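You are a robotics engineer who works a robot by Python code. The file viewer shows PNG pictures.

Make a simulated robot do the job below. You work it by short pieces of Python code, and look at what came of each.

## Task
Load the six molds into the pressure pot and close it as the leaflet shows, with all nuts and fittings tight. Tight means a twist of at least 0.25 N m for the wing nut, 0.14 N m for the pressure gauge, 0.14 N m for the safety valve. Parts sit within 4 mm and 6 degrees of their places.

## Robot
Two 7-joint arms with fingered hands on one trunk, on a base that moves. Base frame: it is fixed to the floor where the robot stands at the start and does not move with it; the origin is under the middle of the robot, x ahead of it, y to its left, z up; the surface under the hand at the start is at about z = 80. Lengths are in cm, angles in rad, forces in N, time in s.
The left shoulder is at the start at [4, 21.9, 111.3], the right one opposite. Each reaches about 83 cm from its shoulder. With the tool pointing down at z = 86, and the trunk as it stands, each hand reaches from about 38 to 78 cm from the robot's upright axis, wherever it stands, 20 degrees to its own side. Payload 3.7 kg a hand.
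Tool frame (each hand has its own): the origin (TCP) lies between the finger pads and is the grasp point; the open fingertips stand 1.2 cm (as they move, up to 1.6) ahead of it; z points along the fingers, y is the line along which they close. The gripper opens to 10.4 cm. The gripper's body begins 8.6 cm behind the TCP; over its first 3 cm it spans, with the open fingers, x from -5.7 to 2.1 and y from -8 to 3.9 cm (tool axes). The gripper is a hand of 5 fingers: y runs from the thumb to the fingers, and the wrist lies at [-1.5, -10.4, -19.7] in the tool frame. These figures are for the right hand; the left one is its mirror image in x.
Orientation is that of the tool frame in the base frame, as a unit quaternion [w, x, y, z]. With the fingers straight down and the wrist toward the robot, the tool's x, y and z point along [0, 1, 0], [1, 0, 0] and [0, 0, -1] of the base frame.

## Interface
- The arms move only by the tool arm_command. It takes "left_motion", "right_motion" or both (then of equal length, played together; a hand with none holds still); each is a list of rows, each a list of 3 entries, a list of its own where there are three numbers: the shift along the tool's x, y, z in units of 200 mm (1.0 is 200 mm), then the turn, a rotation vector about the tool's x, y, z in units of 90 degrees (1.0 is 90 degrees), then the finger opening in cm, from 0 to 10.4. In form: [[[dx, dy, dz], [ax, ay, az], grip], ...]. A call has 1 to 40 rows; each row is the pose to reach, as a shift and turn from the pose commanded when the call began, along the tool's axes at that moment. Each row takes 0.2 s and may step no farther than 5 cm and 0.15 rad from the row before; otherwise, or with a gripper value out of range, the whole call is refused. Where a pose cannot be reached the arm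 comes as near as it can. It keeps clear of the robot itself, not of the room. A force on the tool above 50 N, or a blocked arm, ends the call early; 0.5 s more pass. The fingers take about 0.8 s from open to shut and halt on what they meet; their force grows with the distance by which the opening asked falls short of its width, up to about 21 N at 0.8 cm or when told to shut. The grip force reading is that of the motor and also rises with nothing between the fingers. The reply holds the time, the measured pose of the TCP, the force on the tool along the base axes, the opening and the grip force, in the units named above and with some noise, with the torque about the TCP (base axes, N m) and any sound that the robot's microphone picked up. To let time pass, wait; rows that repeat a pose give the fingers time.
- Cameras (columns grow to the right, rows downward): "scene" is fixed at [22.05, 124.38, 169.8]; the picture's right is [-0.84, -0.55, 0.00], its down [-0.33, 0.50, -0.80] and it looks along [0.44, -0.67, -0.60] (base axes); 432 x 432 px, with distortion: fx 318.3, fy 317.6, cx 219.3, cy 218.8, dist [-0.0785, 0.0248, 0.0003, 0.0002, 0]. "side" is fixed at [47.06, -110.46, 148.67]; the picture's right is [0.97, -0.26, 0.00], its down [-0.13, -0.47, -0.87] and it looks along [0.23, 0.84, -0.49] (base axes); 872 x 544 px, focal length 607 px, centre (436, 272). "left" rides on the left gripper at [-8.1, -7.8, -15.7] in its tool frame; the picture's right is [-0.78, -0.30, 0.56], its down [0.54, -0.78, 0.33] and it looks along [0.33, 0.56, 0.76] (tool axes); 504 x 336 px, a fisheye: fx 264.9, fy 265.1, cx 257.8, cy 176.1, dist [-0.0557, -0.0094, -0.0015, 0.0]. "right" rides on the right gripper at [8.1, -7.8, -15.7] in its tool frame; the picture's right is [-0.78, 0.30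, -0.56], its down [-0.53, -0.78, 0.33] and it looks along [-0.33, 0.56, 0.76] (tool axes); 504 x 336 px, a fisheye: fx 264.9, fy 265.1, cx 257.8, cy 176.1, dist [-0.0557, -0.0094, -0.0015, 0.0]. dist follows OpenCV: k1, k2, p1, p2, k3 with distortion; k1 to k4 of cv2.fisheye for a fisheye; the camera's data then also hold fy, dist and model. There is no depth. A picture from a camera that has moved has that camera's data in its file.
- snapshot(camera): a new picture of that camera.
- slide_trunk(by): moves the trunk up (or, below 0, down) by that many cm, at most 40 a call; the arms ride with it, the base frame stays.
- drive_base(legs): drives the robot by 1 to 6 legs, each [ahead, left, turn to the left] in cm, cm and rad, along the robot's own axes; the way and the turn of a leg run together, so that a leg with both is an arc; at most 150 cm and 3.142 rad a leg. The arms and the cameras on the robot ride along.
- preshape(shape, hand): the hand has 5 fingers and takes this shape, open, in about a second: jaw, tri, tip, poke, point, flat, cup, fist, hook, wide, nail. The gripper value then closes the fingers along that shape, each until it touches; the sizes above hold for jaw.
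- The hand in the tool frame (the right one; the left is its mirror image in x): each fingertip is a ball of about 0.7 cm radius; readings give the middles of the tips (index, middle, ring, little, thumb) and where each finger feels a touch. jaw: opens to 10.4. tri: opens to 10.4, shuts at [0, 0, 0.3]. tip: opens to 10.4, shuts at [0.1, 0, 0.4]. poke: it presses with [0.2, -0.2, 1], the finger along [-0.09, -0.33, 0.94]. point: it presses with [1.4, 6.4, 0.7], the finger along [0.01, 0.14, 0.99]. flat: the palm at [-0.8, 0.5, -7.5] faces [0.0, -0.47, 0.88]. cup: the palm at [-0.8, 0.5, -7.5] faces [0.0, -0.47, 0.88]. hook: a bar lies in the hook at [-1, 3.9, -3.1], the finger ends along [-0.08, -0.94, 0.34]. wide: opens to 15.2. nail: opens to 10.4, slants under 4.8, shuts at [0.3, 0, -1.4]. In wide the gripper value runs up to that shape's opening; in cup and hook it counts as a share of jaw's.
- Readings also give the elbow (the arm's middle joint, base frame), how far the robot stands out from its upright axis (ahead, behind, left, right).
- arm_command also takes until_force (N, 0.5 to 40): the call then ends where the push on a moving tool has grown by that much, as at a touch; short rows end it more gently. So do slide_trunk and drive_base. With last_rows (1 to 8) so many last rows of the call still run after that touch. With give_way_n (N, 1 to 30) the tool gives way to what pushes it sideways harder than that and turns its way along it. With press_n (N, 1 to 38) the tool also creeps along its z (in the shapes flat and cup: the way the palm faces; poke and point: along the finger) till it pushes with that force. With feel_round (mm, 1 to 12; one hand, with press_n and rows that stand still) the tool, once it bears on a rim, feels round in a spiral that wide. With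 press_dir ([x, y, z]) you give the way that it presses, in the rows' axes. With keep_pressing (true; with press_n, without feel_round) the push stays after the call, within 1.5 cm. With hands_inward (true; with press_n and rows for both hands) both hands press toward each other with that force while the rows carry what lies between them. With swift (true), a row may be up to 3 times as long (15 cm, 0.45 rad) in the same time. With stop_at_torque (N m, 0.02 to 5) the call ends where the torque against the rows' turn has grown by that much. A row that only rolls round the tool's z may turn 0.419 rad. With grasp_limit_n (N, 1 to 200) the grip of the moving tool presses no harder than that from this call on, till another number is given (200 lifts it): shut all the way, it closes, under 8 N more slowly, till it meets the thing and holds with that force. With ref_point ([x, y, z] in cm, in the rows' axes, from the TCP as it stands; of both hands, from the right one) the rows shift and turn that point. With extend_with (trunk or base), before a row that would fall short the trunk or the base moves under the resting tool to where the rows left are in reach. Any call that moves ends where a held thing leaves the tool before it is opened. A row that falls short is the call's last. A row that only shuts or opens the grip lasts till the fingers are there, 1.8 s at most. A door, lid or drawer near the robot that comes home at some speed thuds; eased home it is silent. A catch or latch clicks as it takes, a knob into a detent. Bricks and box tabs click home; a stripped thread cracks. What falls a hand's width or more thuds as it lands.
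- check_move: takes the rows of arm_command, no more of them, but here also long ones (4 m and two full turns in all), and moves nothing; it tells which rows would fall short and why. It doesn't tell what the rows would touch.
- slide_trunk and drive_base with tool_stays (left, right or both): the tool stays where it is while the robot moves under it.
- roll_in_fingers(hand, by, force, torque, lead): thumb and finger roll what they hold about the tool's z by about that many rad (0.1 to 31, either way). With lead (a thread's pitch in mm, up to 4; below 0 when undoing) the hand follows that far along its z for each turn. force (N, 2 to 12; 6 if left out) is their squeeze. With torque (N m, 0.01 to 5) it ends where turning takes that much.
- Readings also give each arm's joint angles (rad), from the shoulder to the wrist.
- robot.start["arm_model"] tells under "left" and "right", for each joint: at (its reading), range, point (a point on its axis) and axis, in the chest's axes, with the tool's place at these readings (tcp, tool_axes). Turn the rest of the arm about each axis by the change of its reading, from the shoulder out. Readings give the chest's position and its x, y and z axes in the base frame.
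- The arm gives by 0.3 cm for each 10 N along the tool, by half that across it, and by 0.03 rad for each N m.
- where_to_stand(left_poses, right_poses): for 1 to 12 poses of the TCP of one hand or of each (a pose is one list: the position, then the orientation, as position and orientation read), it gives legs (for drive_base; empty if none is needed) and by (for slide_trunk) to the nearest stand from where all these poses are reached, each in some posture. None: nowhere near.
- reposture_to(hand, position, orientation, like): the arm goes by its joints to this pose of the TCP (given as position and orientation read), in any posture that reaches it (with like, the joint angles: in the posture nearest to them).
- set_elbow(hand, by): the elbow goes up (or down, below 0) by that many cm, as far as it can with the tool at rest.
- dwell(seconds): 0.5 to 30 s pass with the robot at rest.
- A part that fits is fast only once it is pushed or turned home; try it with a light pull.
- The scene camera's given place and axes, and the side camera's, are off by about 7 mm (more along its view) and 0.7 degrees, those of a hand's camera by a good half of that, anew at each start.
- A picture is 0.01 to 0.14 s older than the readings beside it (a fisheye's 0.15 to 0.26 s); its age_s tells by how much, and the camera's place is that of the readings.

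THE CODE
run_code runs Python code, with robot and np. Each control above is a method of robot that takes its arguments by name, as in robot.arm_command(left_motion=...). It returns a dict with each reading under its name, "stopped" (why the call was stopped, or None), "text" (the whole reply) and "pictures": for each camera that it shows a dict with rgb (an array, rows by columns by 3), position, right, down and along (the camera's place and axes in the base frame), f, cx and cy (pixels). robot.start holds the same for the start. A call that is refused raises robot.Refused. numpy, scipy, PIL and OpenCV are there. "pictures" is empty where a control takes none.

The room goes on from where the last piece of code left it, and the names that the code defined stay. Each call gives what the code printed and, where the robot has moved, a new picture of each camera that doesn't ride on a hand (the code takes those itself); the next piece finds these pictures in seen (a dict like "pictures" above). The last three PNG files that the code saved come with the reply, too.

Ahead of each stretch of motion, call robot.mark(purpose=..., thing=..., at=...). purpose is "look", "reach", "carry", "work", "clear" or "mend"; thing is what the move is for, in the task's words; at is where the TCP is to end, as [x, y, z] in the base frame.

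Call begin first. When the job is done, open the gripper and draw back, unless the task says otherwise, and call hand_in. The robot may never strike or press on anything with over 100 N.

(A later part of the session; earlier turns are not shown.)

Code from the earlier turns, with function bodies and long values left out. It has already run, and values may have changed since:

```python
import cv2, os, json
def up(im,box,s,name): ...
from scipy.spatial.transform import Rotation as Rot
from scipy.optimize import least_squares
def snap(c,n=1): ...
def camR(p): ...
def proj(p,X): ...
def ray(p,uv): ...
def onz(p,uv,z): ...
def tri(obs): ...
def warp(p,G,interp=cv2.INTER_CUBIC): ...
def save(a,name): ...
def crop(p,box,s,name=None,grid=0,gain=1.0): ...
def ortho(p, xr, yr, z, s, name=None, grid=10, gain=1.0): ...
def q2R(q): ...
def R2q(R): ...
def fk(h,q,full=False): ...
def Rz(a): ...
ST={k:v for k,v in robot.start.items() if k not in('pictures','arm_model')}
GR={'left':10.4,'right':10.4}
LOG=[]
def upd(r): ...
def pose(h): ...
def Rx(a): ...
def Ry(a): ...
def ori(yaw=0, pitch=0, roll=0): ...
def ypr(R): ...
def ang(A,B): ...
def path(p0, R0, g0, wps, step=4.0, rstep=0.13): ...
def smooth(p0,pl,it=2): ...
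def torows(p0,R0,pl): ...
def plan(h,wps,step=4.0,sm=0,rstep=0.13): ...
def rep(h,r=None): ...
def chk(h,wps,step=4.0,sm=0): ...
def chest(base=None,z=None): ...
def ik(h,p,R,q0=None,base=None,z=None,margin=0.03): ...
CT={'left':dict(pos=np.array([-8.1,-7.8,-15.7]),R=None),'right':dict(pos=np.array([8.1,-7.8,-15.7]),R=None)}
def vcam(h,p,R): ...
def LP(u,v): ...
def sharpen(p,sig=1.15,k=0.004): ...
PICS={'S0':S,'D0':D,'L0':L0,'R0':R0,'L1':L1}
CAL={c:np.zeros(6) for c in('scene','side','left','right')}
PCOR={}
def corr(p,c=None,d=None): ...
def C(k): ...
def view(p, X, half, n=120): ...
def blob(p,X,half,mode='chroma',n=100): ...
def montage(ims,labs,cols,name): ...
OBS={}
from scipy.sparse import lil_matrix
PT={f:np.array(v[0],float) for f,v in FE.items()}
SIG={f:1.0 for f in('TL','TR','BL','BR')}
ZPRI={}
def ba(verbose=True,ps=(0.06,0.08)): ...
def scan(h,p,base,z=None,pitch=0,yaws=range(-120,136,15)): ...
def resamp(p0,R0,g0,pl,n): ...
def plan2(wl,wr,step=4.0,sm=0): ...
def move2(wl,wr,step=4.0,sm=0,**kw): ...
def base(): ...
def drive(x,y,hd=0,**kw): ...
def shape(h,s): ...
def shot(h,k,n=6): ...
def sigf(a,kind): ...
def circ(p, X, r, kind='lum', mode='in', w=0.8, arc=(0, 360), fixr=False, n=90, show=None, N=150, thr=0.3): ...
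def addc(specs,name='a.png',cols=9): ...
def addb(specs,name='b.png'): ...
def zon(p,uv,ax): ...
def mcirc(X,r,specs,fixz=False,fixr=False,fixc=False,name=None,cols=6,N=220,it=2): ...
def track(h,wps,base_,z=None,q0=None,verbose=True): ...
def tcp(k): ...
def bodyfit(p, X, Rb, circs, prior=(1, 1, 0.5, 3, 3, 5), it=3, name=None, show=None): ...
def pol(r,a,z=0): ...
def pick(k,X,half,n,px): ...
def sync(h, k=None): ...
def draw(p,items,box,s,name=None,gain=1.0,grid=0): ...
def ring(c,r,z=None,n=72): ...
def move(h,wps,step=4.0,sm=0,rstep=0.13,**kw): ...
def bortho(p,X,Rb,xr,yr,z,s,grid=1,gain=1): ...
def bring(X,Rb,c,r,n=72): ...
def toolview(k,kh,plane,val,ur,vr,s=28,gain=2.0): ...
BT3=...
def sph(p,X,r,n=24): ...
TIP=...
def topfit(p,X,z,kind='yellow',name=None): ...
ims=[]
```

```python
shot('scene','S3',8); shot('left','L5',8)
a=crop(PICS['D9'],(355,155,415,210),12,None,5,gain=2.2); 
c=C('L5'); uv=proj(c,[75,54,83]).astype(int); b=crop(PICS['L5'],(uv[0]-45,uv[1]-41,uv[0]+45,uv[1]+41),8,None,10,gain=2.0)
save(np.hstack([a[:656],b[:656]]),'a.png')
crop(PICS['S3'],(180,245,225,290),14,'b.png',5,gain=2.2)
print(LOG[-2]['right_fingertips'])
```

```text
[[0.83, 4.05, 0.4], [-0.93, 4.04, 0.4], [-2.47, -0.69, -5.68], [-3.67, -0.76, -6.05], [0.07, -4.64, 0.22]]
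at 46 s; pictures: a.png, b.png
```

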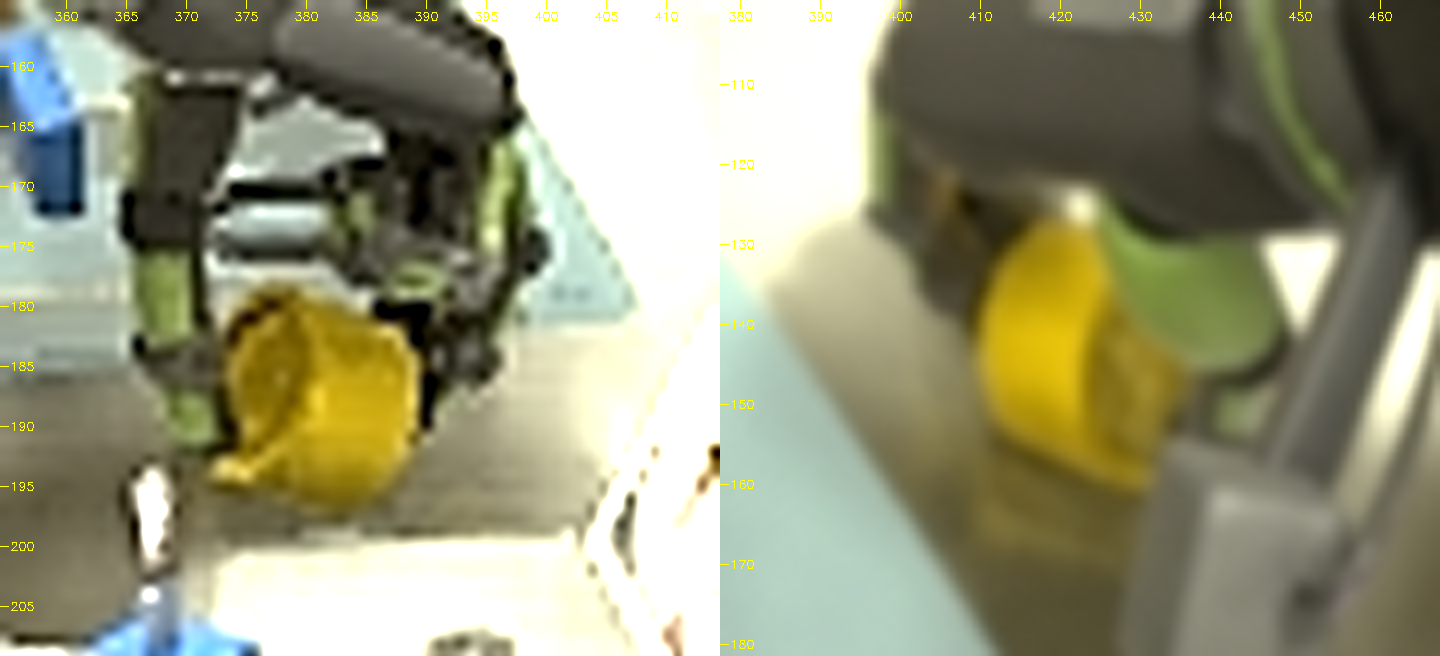

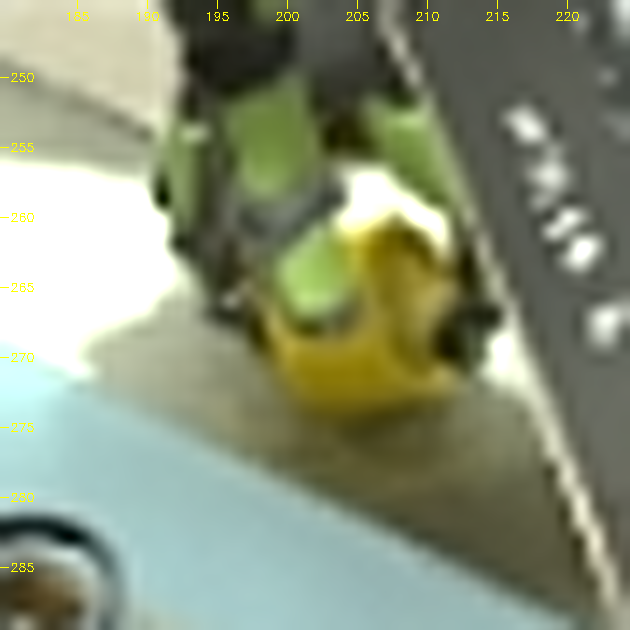

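```python
TOOL=[]  # (picture seen in, picture of the hand pose, point in tool, pixel, sigma)
for (k,i),uv in TIP.items():
    h=PICS[k]['name']; TOOL.append((k,k,np.array(PICS[k]['st'][h+'_fingertips'][i])+[0,0,-0.12],np.array(uv),2.0))
def ba(verbose=True,ps=(0.12,0.15),pri=(0.45,0.35)):
    from collections import Counter
    cnt=Counter(f for f,k in OBS); fs=[f for f in PT if cnt[f]>=2]
    ob=[(f,k) for f,k in OBS if f in fs]
    pk=sorted({k for f,k in ob}); hp=[k for k in pk if PICS[k]['name'] in('left','right')]
    cams=list(CAL); idx={}; x0=[]
    for c in cams: idx['c',c]=len(x0); x0+=list(CAL[c])
    for k in hp: idx['p',k]=len(x0); x0+=list(PCOR.get(k,np.zeros(6)))
    for f in fs: idx['f',f]=len(x0); x0+=list(PT[f])
    byp={k:[f for f,kk in ob if kk==k] for k in pk}
    TW=[]
    for k,kh,Xt_,uv,s in TOOL:
        p,R=tcp(kh); TW.append((k,p+R@Xt_,uv,s))
    def res(x,sp=None):
        out=[]; n=0
        def dep(m,*keys):
            nonlocal n
            if sp is not None:
                for key,l in keys: sp[n:n+m,idx[key]:idx[key]+l]=1
            n+=m
        for k in pk:
            p=PICS[k]; i=idx['c',p['name']]; d=x[idx['p',k]:idx['p',k]+6] if k in hp else None
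            q=corr(p,x[i:i+6],d); X=np.array([x[idx['f',f]:idx['f',f]+3] for f in byp[k]])
            e=(proj(q,X)-np.array([OBS[f,k] for f in byp[k]]))/np.array([SIG.get(f,0.35) for f in byp[k]])[:,None]
            out.append(e.ravel())
            for f in byp[k]: dep(2,(('c',p['name']),6),(('f',f),3),*([(('p',k),6)] if k in hp else []))
        for k,X,uv,s in TW:
            p=PICS[k]; i=idx['c',p['name']]; out.append((proj(corr(p,x[i:i+6]),X)-uv)/s); dep(2,(('c',p['name']),6))
        for c in cams:
            s=np.array([pri[0]*.8,pri[0]*.8,pri[0]*1.4,pri[1],pri[1],pri[1]])*(1 if c in('left','right') else 1.8); out.append(x[idx['c',c]:idx['c',c]+6]/s); dep(6,(('c',c),6))
        for k in hp: out.append(x[idx['p',k]:idx['p',k]+6]/np.repeat(ps,3)); dep(6,(('p',k),6))
        for f,(z,s) in ZPRI.items():
            if f in fs: out.append([(x[idx['f',f]+2]-z)/s]); dep(1,(('f',f),3))
        return np.concatenate(out)
    x0=np.array(x0); m=len(res(x0)); sp=lil_matrix((m,len(x0))); res(x0,sp)
    from scipy.optimize._numdiff import approx_derivative,group_columns
    sp=sp.tocsr(); grp=group_columns(sp); x=x0
    for it in range(7):
        r=res(x); J=approx_derivative(res,x,method='2-point',sparsity=(sp,grp),abs_step=1e-5).toarray()
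        w=1/np.sqrt(1+(r/2.5)**2) if it>1 else np.ones(m)
        H=(J*w[:,None]).T@(J*w[:,None]); x=x-np.linalg.solve(H+1e-6*np.eye(len(x)),(J*w[:,None]).T@(r*w))
    sd=np.sqrt(np.diag(np.linalg.inv(H+1e-6*np.eye(len(x)))))
    for c in cams: CAL[c]=x[idx['c',c]:idx['c',c]+6].copy()
    for k in hp: PCOR[k]=x[idx['p',k]:idx['p',k]+6].copy()
    for f in fs: PT[f]=x[idx['f',f]:idx['f',f]+3].copy()
    for c in cams: print(c,np.round(CAL[c],2),'sd',np.round(sd[idx['c',c]:idx['c',c]+6],2), ('tool d',np.round(CT[c]['R'].T@CAL[c][:3],2)) if c in CT else '')
    es={(f,k):proj(C(k),PT[f])-OBS[f,k] for f,k in ob}
    print('rms',np.round(np.sqrt(np.mean([e@e/2 for e in es.values()])),3),'big',[(k,np.round(e,1).tolist()) for k,e in es.items() if np.linalg.norm(e)>3*SIG.get(k[0],.35)])
    if verbose:
        print('tool',[np.round(uv-proj(corr(PICS[k]),X),1).tolist() for k,X,uv,s in TW])
        print('; '.join(f"{f} {np.round(PT[f],2).tolist()}" for f in fs))
ba(False); print(PT['yellow'],PT['green'],PT['rP'])
for f in('yellow','green','blue','purple','orange','pink'): ZPRI[f]=(81.5,0.12)
ba()
```

```text
scene [ 0.24 -0.55  1.98 -0.45  0.2  -0.57] sd [0.45 0.51 0.45 0.22 0.18 0.22] 
side [-0.26 -0.22  0.61  0.    0.05 -0.17] sd [0.24 0.28 0.25 0.13 0.11 0.13] 
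left [ 0.01 -0.05  0.44  0.18 -0.21  0.04] sd [0.08 0.09 0.13 0.14 0.14 0.11] ('tool d', array([0.11, 0.28, 0.32]))
right [-0.09  0.15 -0.13  0.25 -0.05 -0.22] sd [0.07 0.07 0.11 0.13 0.12 0.12] ('tool d', array([ 0.04, -0.22, -0.  ]))
rms 0.21 big []
[75.40825296 54.19680959 82.1921133 ] [ 62.03420867 -14.89505412  82.33586361] [84.65792225 -3.70034906 81.21605988]
scene [ 0.01 -0.09  1.59 -0.47  0.17 -0.64] sd [0.44 0.47 0.4  0.2  0.18 0.2 ] 
side [-0.25 -0.01  0.48  0.11  0.01 -0.13] sd [0.23 0.23 0.24 0.1  0.11 0.12] 
left [ 0.06  0.04  0.75  0.18 -0.26  0.03] sd [0.08 0.08 0.1  0.14 0.13 0.1 ] ('tool d', array([0.23, 0.36, 0.62]))
right [-0.16  0.18  0.14  0.31 -0.07 -0.12] sd [0.07 0.07 0.1  0.13 0.11 0.11] ('tool d', array([-0.02, -0.11,  0.25]))
rms 0.227 big []
tool [[1.1, 0.7], [-0.4, 0.2], [-2.0, 0.6], [0.1, 0.6], [-0.3, 1.3], [-1.3, -0.4], [-0.2, 5.2], [1.9, 1.6], [0.5, 0.8], [1.3, 0.7], [2.3, -1.0]]
yd1 [75.31, 5.89, 80.47]; yd2 [71.36, -42.36, 80.52]; green [62.1, -15.01, 81.81]; orange [45.07, -49.22, 81.57]; blue [49.65, 57.83, 81.62]; purple [44.42, 71.81, 81.55]; yellow [75.6, 54.33, 81.53]; cap [95.83, 61.86, 81.06]; rP [84.78, -3.78, 80.72]; rO [89.68, -12.55, 80.73]; rG [94.85, -3.93, 80.73]; w1 [72.32, 14.3, 79.86]; w2 [70.1, -29.61, 80.06]; knob [76.18, 38.56, 80.49]; pB [63.08, 38.47, 81.16]; pY [62.95, 29.47, 81.35]; tri [45.77, 34.22, 80.69]; rY [86.15, -56.01, 80.84]; TL [95.38, 48.67, 106.32]; TR [94.73, 6.73, 106.38]; BL [80.35, 48.79, 80.38]; BR [79.96, 7.0, 80.35]; rK [96.31, -56.15, 80.72]; rB [91.09, -64.84, 80.82]; wt [89.81, -6.76, 80.3]; bt [91.17, -59.01, 80.23]; pink [97.75, 55.02, 81.49]; sBL [65.07, 15.65, 96.4]; sBR [64.81, -4.79, 96.35]; sFL [46.54, 14.72, 96.51]; sFR [46.22, -3.28, 96.55]; rib [65.8, 5.41, 91.87]
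at 46 s; pictures: none, as the robot has not moved
```

```python
MR,MH=2.48,3.2
def cylpts(c,a,r=MR,h=MH,n=48):
    a=a/np.linalg.norm(a); u=np.cross(a,[0.3,0.9,0.1]); u/=np.linalg.norm(u); v=np.cross(a,u); t=np.linspace(0,2*np.pi,n,endpoint=False)
    o=r*(np.cos(t)[:,None]*u+np.sin(t)[:,None]*v); return c+a*h/2+o,c-a*h/2+o
def maskedge(p,X,half,kind,n=160,fr=0.5):
    a,G=view(p,X,half,n); s=sigf(a,kind)/(a.mean(-1)+25); bd=np.concatenate([s[0],s[-1],s[:,0],s[:,-1]]); lo=np.median(bd); hi=np.percentile(s[n//4:-n//4,n//4:-n//4],70)
    m=(s>lo+fr*(hi-lo)).astype(np.uint8); cs,_=cv2.findContours(m,cv2.RETR_EXTERNAL,cv2.CHAIN_APPROX_NONE); c=max(cs,key=cv2.contourArea)[::3,0]
    return proj(p,G[c[:,1],c[:,0]])
def hulld(H,P):
    A=H; B=np.roll(H,-1,0); e=B-A; nn=np.stack([e[:,1],-e[:,0]],-1); nn/=np.linalg.norm(nn,axis=1,keepdims=True)+1e-12
    if ((H.mean(0)-A)*nn).sum(1).mean()>0: nn=-nn
    return ((P[:,None,:]-A[None])*nn[None]).sum(-1).max(1)
from scipy.spatial import ConvexHull
def cylfit(ks,c0,a0,kind,r=MR,h=MH,fixa=False,fixz=False,name=None,extra=None,half=4.2,fr=0.5):
    c0=np.array(c0,float); a0=np.array(a0,float); ps=[C(k) for k in ks]; E=[maskedge(p,c0,half,kind,fr=fr) for p in ps]
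    def get(v): return c0+v[:3]*[1,1,0 if fixz else 1], a0 if fixa else Rot.from_rotvec([v[3],v[4],v[5]]).apply(a0)
    def f(v):
        c,a=get(v); out=[0.01*v]
        for p,e in zip(ps,E):
            uv=proj(p,np.vstack(cylpts(c,a,r,h))); d=hulld(uv[ConvexHull(uv).vertices],e); out.append(d)
        if extra: out.append(extra(c,a))
        return np.concatenate(out)
    s=least_squares(f,np.zeros(6),loss='cauchy',f_scale=1.5,diff_step=None,x_scale=[1,1,1,.3,.3,.3]); s=least_squares(f,s.x,loss='cauchy',f_scale=0.6,x_scale=[1,1,1,.3,.3,.3]); c,a=get(s.x)
    if name:
        ims=[]
        for p in ps:
            uv=proj(p,c); hh=int(half*p['f']/np.linalg.norm(c-p['position'])); x0=min(max(int(uv[0])-hh,0),p['rgb'].shape[1]-2*hh); y0=min(max(int(uv[1])-hh,0),p['rgb'].shape[0]-2*hh)
            t,b=cylpts(c,a,r,h); ims.append(cv2.resize(draw(p,[(t,(0,255,255)),(b,(255,0,255))],(x0,y0,x0+2*hh,y0+2*hh),180/hh,gain=1.4),(360,360)))
        montage(ims,ks,4,name)
    return c,a
p,R=tcp('R17')
for ks in(['R17','L5','D9','S3'],['R17']):
    c,a=cylfit(ks,p+R@[0,-1.2,0.2],R@[0,-.866,-.5],'yellow',name='a.png' if len(ks)>1 else None)
    t,b=cylpts(c,a); print(np.round(c,2),np.round(a,2),'tool',np.round(R.T@(c-p),2),np.round(R.T@a,2),'lowest',np.round(b[b[:,2].argmin()],2),'tilt',np.degrees(np.arccos(a[2])))
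p,R=tcp('R16'); c,a=cylfit(['R16'],p+R@[0,-2.2,0.8],R@[0,-.8,-.6],'yellow'); t,b=cylpts(c,a); print(np.round(c,2),np.round(a,2),'tool',np.round(R.T@(c-p),2),np.round(R.T@a,2),'lowest',np.round(b[b[:,2].argmin()],2),'tilt',np.degrees(np.arccos(a[2])))
```

```text
[74.98 54.26 82.28] [-0.79 -0.55  0.26] tool [-0.07 -0.23  0.58] [-0.27 -0.93 -0.26] lowest [75.79 54.68 79.47] tilt 74.9831105099661
[75.16 54.1  81.93] [-0.82 -0.54  0.18] tool [-0.28 -0.11  0.93] [-0.26 -0.95 -0.18] lowest [76.12 54.69 79.2 ] tilt 79.5987090397748
[74.02 53.67 81.72] [-0.72 -0.64  0.27] tool [-0.34 -1.24  1.33] [-0.38 -0.89 -0.26] lowest [74.59 54.36 78.91] tilt 74.58281811368617
at 46 s; pictures: a.png
```

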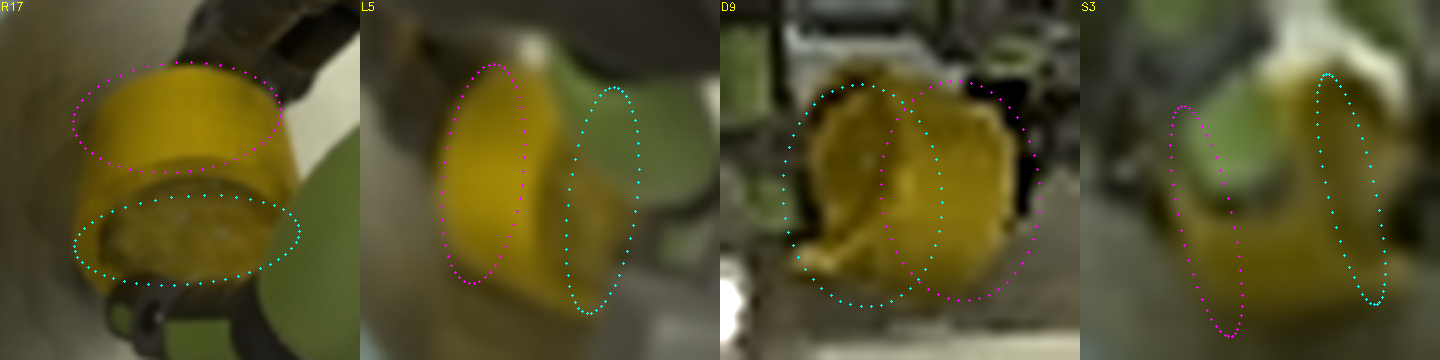

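```python
def px(box,s,pts,off=0): return np.array([[box[0]+(x-off+.5)/s-.5,box[1]+(y+.5)/s-.5] for x,y in pts])
bx=(170,130)
top17=px(bx,4,[(920,470),(935,415),(975,378),(1030,356),(1085,350),(1140,362),(1185,392)],720)
bot17=px(bx,4,[(950,300),(990,260),(1030,243),(1075,238),(1120,246),(1160,268),(1180,295)],720)
topD=px((355,155),12,[(285,285),(315,320),(312,380),(290,440),(250,480),(215,478),(222,380),(245,315)])
botD=px((355,155),12,[(415,345),(420,400),(400,455),(365,500),(340,512)])
p,R=tcp('R17')
def rimfit(sets,c0,a0,extra=None):
    def get(v): return c0+v[:3],Rot.from_rotvec(v[3:]).apply(a0)
    def f(v):
        c,a=get(v); tb=cylpts(c,a,n=720); out=[0.01*v]
        for k,i,P in sets:
            uv=proj(C(k),tb[i]); out.append(np.linalg.norm(P[:,None]-uv[None],axis=-1).min(1))
        if extra: out.append(extra(c,a))
        return np.concatenate(out)
    from scipy.optimize import minimize
    s=minimize(lambda v:(f(v)**2).sum(),np.zeros(6),method='Powell'); print('rms',np.sqrt(s.fun/len(f(s.x)))); return get(s.x)
T_=p+np.array([[0,-2.87,.62],[.83,1.07,-.03],[-.84,1.1,.09]])@R.T
ex=lambda c,a:((T_-c)@a-np.array([1.6,-1.6,-1.6]))*5
c,a=rimfit([('R17',0,top17),('R17',1,bot17),('D9',0,topD),('D9',1,botD)],p+R@[0,-1.0,0],R@[0,-.866,-.5],ex)
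t,b=cylpts(c,a); print(np.round(c,2),np.round(a,2),'tool',np.round(R.T@(c-p),2),np.round(R.T@a,2),'lowest',np.round(b[b[:,2].argmin()],2),'tilt',np.degrees(np.arccos(a[2])),ex(c,a)/5)
ims=[]
for k in['R17','L5','D9','S3']:
    q=C(k); uv=proj(q,c); hh=int(4.2*q['f']/np.linalg.norm(c-q['position'])); x0=int(uv[0])-hh; y0=int(uv[1])-hh
    ims.append(cv2.resize(draw(q,[(t,(0,255,255)),(b,(255,0,255))],(x0,y0,x0+2*hh,y0+2*hh),180/hh,gain=1.4),(360,360)))
montage(ims,['']*4,4,'a.png')
```

```text
rms 0.5595021664722113
[74.62 53.96 82.73] [-0.82 -0.25  0.51] tool [-0.24 -0.67  0.13] [ 0.02 -0.86 -0.51] lowest [74.69 54.12 79.78] tilt 59.308513759127884 [0.05144086 0.20530958 0.08989658]
at 46 s; pictures: a.png
```

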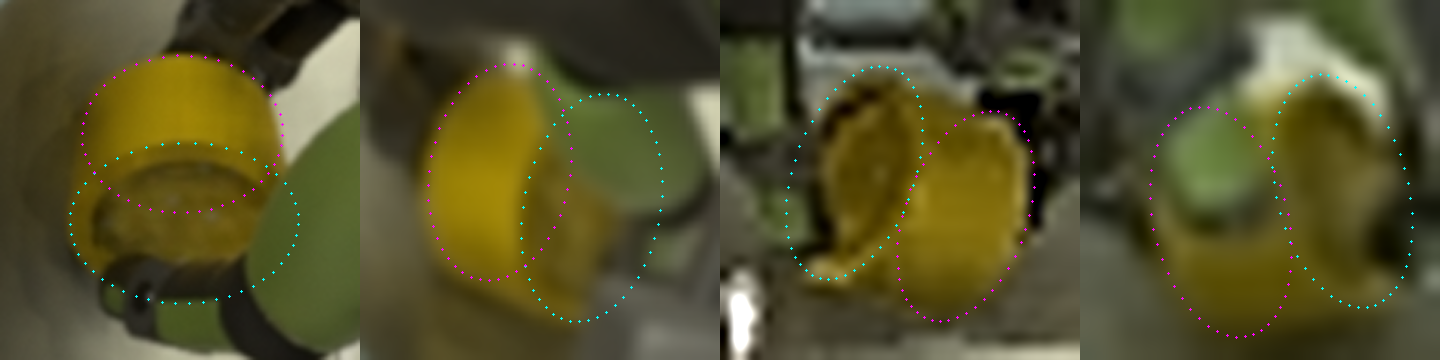

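```python
ST['right_position']=[75.22,54.35,82.83]; ST['right_orientation']=R2q(ori(18.15))
p,R=pose('right'); piv=np.array([74.7,54.15,79.9])
wps=[]
for dgr in np.arange(2,14.1,2):
    Q=Rot.from_rotvec(R[:,0]*np.radians(dgr)).as_matrix(); wps.append((piv+Q@(p-piv),Q@R,None))
print(wps[-1][0],ypr(wps[-1][1]))
chk('right',wps)
robot.mark(purpose='mend',thing='yellow mold',at=[float(v) for v in wps[-1][0]])
r=move('right',wps)
print(ST['right_fingertips'])
shot('right','R18',3); shot('side','D10',4)
save(np.hstack([crop(PICS['R18'],(170,130,350,295),4,None,20,gain=1.4),crop(PICS['D10'],(355,155,415,210),12,None,5,gain=2.2)]),'a.png')
```

```text
[75.87785681 54.56565635 82.60835432] [ 18.15 -14.     0.  ]
7 rows: right hand would fall short: row 7 (row 7: joint 2 at its end (1 is at the shoulder); short by 0.3 cm and 0.07 rad; no clear posture reaches the last pose from here; it does with the base 10.0 cm ahead and 0.0 to the left; it does with the tool turned by [0.227, -0.122, -0.052] rad about the base axes; with extend_with the robot looks for a place from which the rows are in reach)
right fingertips at the last pose, as now bent (base frame): [[77.0, 55.6, 81.9], [77.5, 54.0, 81.9], [77.4, 52.3, 88.7], [77.8, 51.2, 89.3], [72.6, 53.3, 83.2]]
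right p [75.54 54.25 82.64] ypr [ 17.72 -10.43  -0.15] F [-0.6, 0.2, 0.7] T [0.01, 0.02, 0.0] w 3.37 gf 0.3 q [1.42, -0.4, -1.58, 0.61, -2.01, 1.14, -2.35]
   stopped: None {'right_touch': [None, [-0.91, 1.05, 0.16], None, None, [0.01, -2.97, 0.57]], 'right hand out of reach, approached as far as the arm can': 'row 7 (row 7: joint 2 at its end (1 is at the shoulder); short by 0.3 cm and 0.07 rad)', "right joints allow a turn about the tool's z of": [0.0, -0.349]}
[[0.87, 1.71, 0.38], [-0.85, 1.59, 0.47], [-2.51, -0.65, -5.73], [-3.58, -0.76, -6.27], [-0.01, -3.61, 0.33]]
at 48 s; pictures: scene, side, a.png
```

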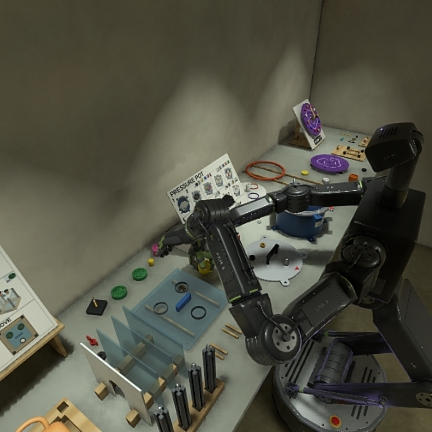

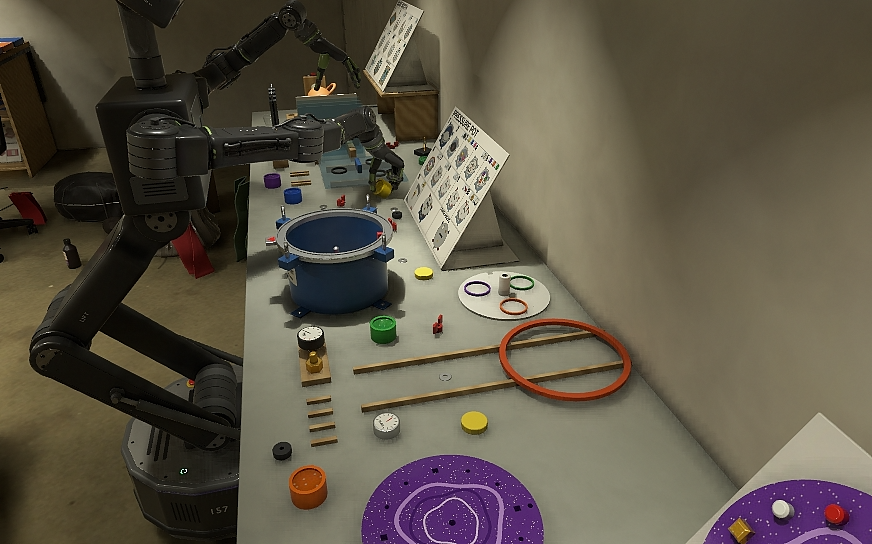

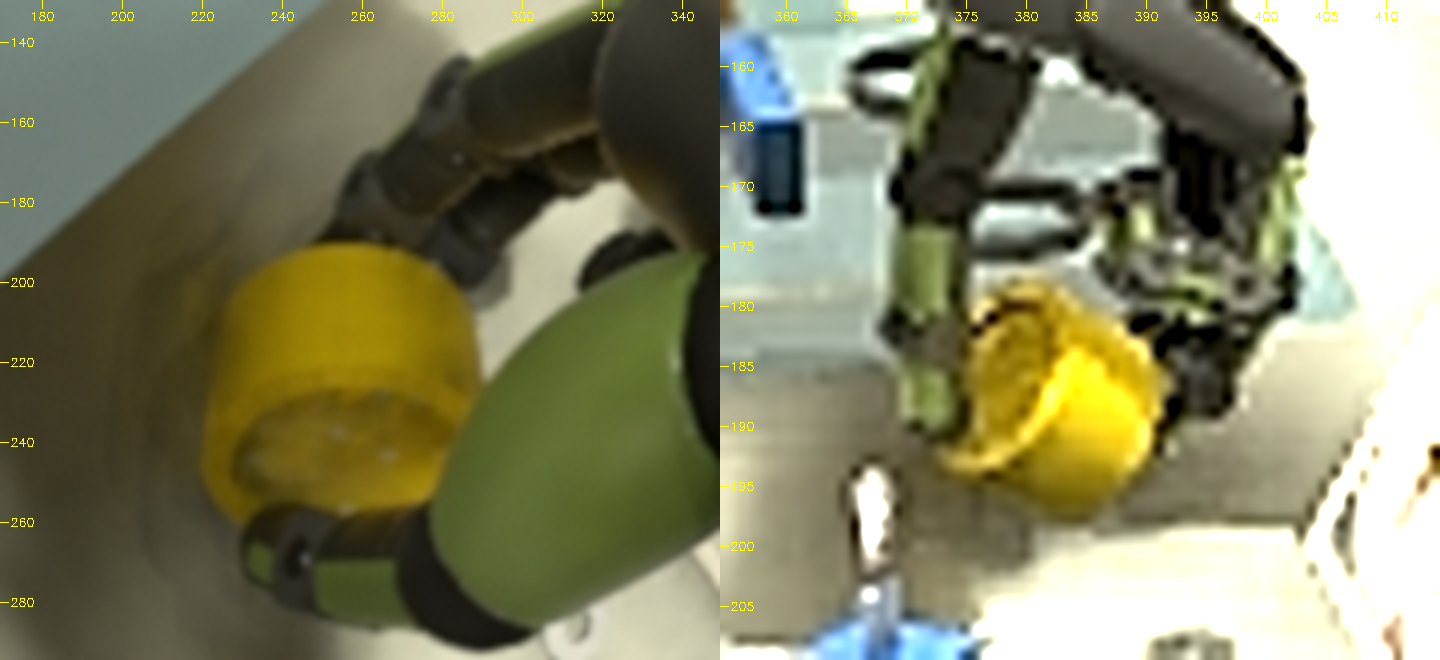

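```python
p,R=pose('right')
rows=[[[0,0,-0.002*i],[0,0,0],g] for i,g in enumerate([4.4,4.9,5.4,5.9,6.4,6.9,7.5,8.2,9.0,9.0])]
r=upd(robot.arm_command(right_motion=rows)); GR['right']=9.0; sync('right'); rep('right',r); print(ST['right_fingertips'])
shot('right','R19',4); shot('side','D11',4)
save(np.hstack([crop(PICS['R19'],(170,130,350,295),4,None,20,gain=1.4),crop(PICS['D11'],(355,155,415,210),12,None,5,gain=2.2)]),'a.png')
```

```text
right p [75.7  54.2  82.98] ypr [ 17.7  -10.21  -0.19] F [1.2, 0.0, 0.8] T [-0.01, -0.03, 0.0] w 8.83 gf 0.0 q [1.43, -0.4, -1.58, 0.61, -2.01, 1.14, -2.35]
   stopped: None {"right joints allow a turn about the tool's z of": [0.0, -0.349]}
[[0.92, 5.17, 0.43], [-0.94, 5.19, 0.34], [-2.49, -0.71, -5.64], [-3.61, -0.87, -6.16], [-0.02, -5.28, 0.3]]
at 52 s; pictures: scene, side, a.png
```

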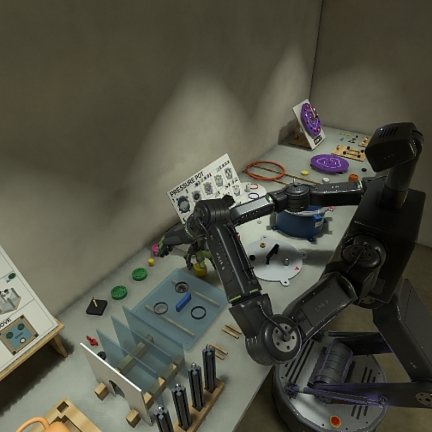

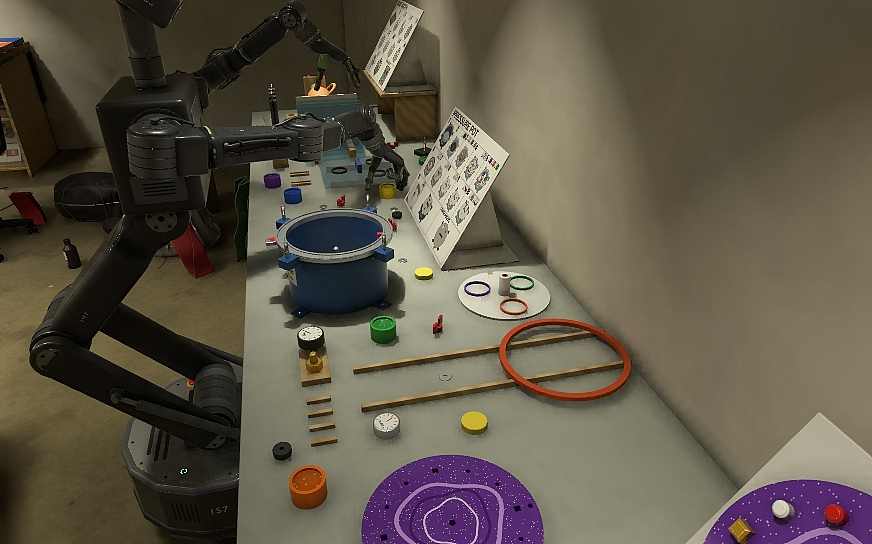

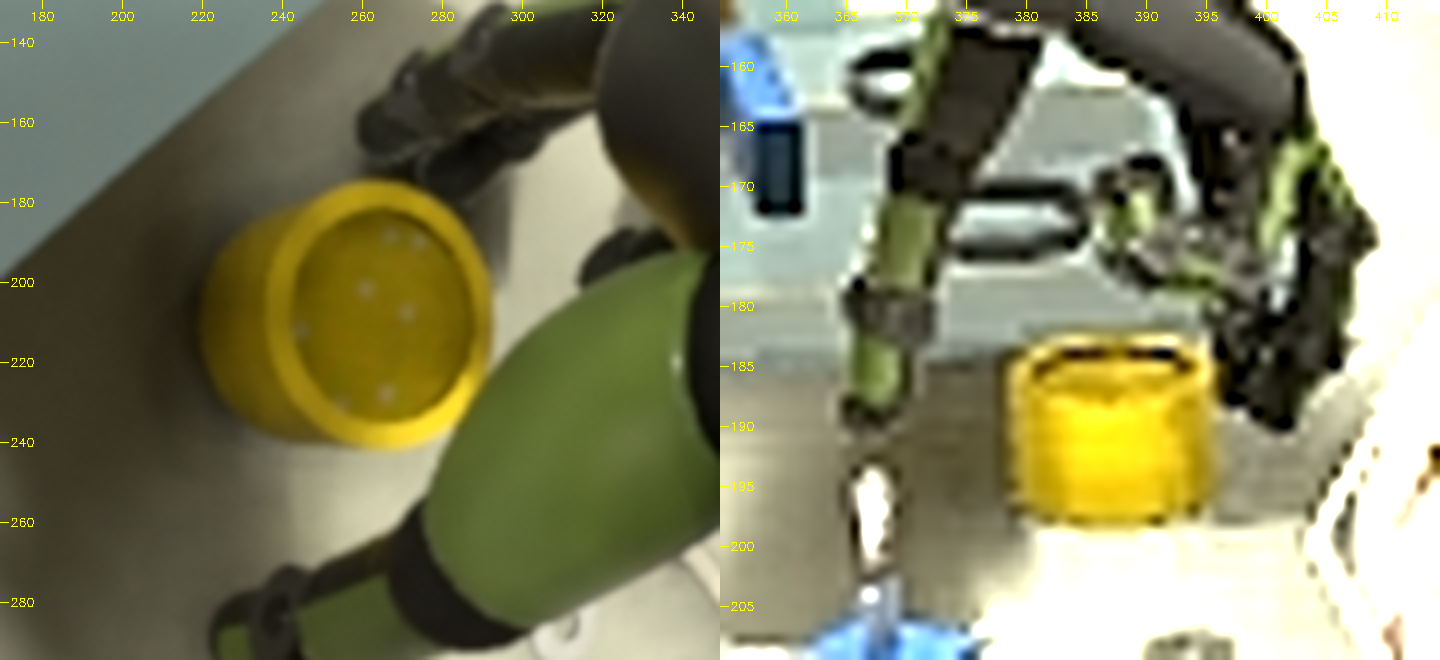

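```python
TZ=79.9; MZ=83.1
def moldtop(k,X,kind,z=MZ,arc=(0,360),name=None):
    p=C(k)
    d=circ(p,[X[0],X[1],z],2.45,kind,'in',w=0.7,arc=arc,N=250)
    d2=circ(p,d['X'],2.0,'lum','out',w=0.3,N=250,thr=0.2)
    print(k,'outer',np.round(d['X'],2),round(d['r'],2),d['n'],'inner',np.round(d2['X'],2),round(d2['r'],2),d2['n'])
    return d,d2
d,d2=moldtop('R19',[77,54.7],'yellow',arc=(-160,50)); ims=[d['im'],d2['im']]
c=d2['X']
move('right',[([c[0],c[1],82.5],ori(18),8.0)],step=0.7,rstep=0.06)
shot('right','R20',3)
d,d2=moldtop('R20',c,'yellow',arc=(-160,50)); p,R=tcp('R20'); print('in tool',np.round(R.T@(d2['X']-p),2))
save(np.hstack([crop(PICS['R20'],(170,150,350,275),4,None,20,gain=1.4),np.vstack(ims),np.vstack([d['im'],d2['im']])]),'a.png')
```

```text
R19 outer [76.81 54.41 83.1 ] 2.49 52 inner [76.83 54.36 83.1 ] 1.99 89
right p [76.7  54.58 82.67] ypr [ 1.836e+01 -1.000e-02  1.600e-01] F [0.1, 0.2, 0.0] T [0.0, 0.04, 0.02] w 7.9 gf 0.1 q [1.42, -0.3, -1.67, 0.85, -2.18, 1.03, -2.12]
   stopped: None {"right joints allow a turn about the tool's z of": [0.175, -0.524]}
R20 outer [76.83 54.68 83.1 ] 2.51 47 inner [76.84 54.6  83.1 ] 2.0 89
in tool [-0.02  0.15 -0.43]
at 53 s; pictures: scene, side, a.png
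```

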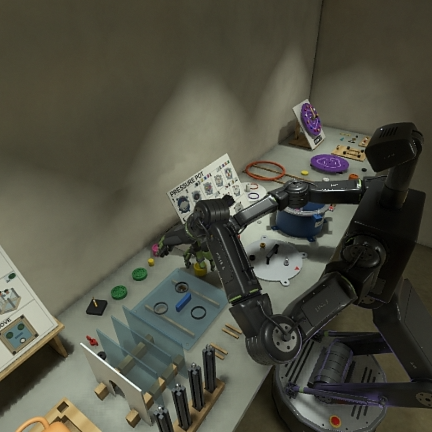

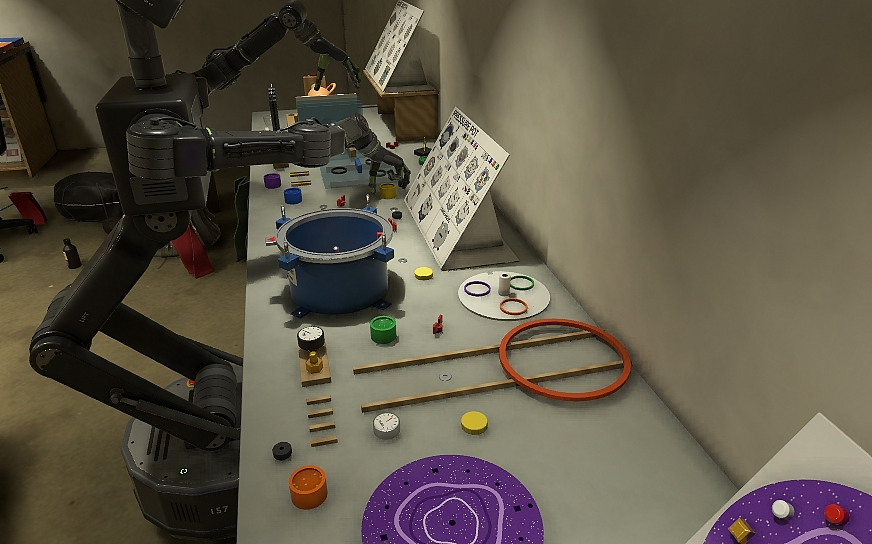

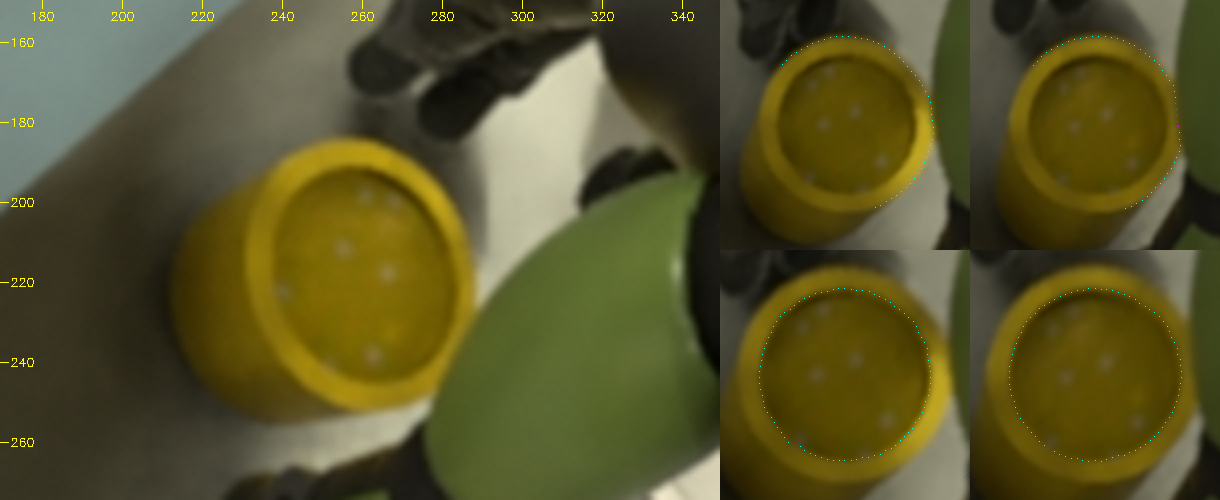

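```python
robot.mark(purpose='reach',thing='yellow mold',at=[76.8,54.5,82.4])
p,R=pose('right')
r=move('right',[(p+[0.08,0,-0.25],None,6.2),(None,None,4.0)],grasp_limit_n=12)
print(ST['right_fingertips'])
shot('right','R21',3)
d,d2=moldtop('R21',c,'yellow',arc=(-160,50)); p,R=tcp('R21'); print('in tool',np.round(R.T@(d2['X']-p),2))
save(np.hstack([crop(PICS['R21'],(170,150,350,275),4,None,20,gain=1.4),np.vstack([d['im'],d2['im']])]),'a.png')
```

```text
right p [76.78 54.55 82.36] ypr [18.3  -0.16  0.02] F [1.1, -0.8, 0.3] T [0.01, -0.03, -0.03] w 4.2 gf 8.7 q [1.42, -0.3, -1.67, 0.84, -2.18, 1.03, -2.12]
   stopped: None {'right_touch': [[0.66, 2.52, 0.38], [-0.79, 2.43, 0.42], None, None, [-0.07, -2.31, 0.28]], "right joints allow a turn about the tool's z of": [0.175, -0.524]}
[[0.92, 2.87, 0.41], [-0.87, 2.96, 0.4], [-2.47, -0.64, -6.19], [-3.64, -0.81, -6.77], [-0.05, -2.78, 0.34]]
R21 outer [76.95 54.71 83.1 ] 2.51 42 inner [77.01 54.59 83.1 ] 1.99 85
in tool [-0.04  0.23 -0.75]
at 55 s; pictures: scene, side, a.png
```

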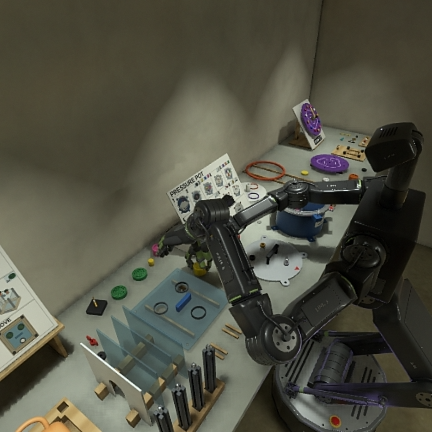

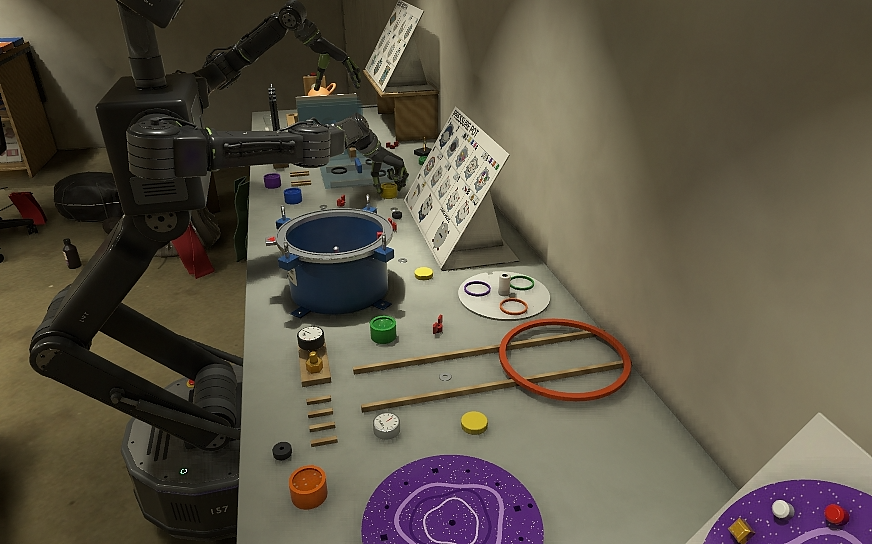

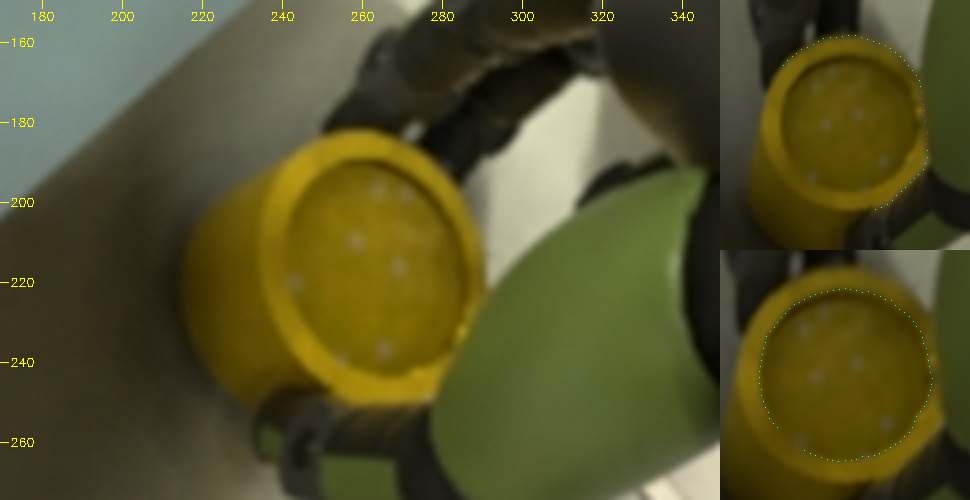

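```python
XB,RB=bodyfit(C('R12'),[56.35,5.6,81.6],Rz(-.85),BT3,prior=(1,1,.15,.05,.05,5))
RING={n:XB+Rz(-.8)@pol(5.82,a) for n,a in(('yellow',60),('pink',-60),('blue',180))}; print(RING)
SS=np.array([PT[f] for f in('sBL','sBR','sFL','sFR')])
s=least_squares(lambda v:np.linalg.norm(SS[:,:2]-v[:2],axis=1)-v[2],[56,5,13]); print(s.x); POT=s.x[:2]
y=RING['yellow']; p,R=pose('right')
MT=np.array([-0.04,0.18,2.46])
Rp=ori(-36); tp=y-Rp@MT; print(tp)
wps=[(p+[0,0,4],None,None,2),([70,44,98],ori(5),None),([63,24,101],ori(-22),None),([tp[0],tp[1],100.5],Rp,None)]
chk('right',wps+[(tp,None,None)],sm=2)
robot.mark(purpose='carry',thing='yellow mold',at=[float(v) for v in tp])
move('right',wps,step=4,sm=2)
move('right',[([tp[0],tp[1],93],Rp,None)],step=2.5)
shot('right','R22',5)
p,R=tcp('R22')
d,d2=moldtop('R22',p+R@[-.04,.2,-.75],'yellow',z=p[2]+0.75,arc=(-200,0)); print('in tool',np.round(R.T@(d2['X']-p),2))
draw(C('R22'),[(ring(RING[n],2.66,81.95,30),(0,255,255)) for n in RING]+[(ring(POT,10.2,93.3),(0,255,0))],(0,0,504,336),2,'a.png',1.4)
```

```text
body [56.16  5.46 81.67] zyx [-1. -0.  0.] [(90, 0.03, 0.04), (78, -0.01, 0.02), (85, 0.02, 0.04)]
{'yellow': array([59.13984752, 10.46034397, 81.67415805]), 'pink': array([58.99910126,  0.38079088, 81.67415805]), 'blue': array([50.34032536,  5.54245726, 81.67415805])}
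[56.28929922  5.53954718 13.39338194]
[59.01773587 10.598506   84.13415805]
22 rows: every row is in reach
right fingertips at the last pose, as now bent (base frame): [[61.9, 9.5, 83.5], [60.9, 8.1, 83.5], [57.0, 8.9, 90.1], [56.4, 8.0, 90.6], [56.8, 12.2, 83.6]]
right p [ 59.36  10.28 100.14] ypr [-35.94  -0.21   0.39] F [-0.8, 0.0, -0.6] T [-0.01, 0.01, 0.04] w 4.36 gf 8.8 q [1.97, 1.0, -1.65, 2.35, -1.84, 1.83, -1.26]
   stopped: None {'right_touch': [[0.69, 2.51, 0.42], [-0.79, 2.39, 0.43], None, None, [-0.04, -2.32, 0.37]], "right joints allow a turn about the tool's z of": [4.712, -1.222]}
right p [58.92 11.07 92.86] ypr [-35.89   0.17   0.13] F [-0.1, -0.4, -0.5] T [0.0, 0.0, 0.01] w 4.36 gf 8.9 q [1.82, 0.98, -1.78, 2.43, -2.06, 1.76, -1.12]
   stopped: None {'right_touch': [[0.71, 2.5, 0.36], [-0.95, 2.35, 0.36], None, None, [0.02, -2.31, 0.32]], "right joints allow a turn about the tool's z of": [4.712, -1.396]}
R22 outer [59.08 10.99 93.61] 2.49 30 inner [59.04 10.92 93.61] 1.98 57
in tool [-0.04  0.18 -0.75]
at 60 s; pictures: scene, side, a.png
```

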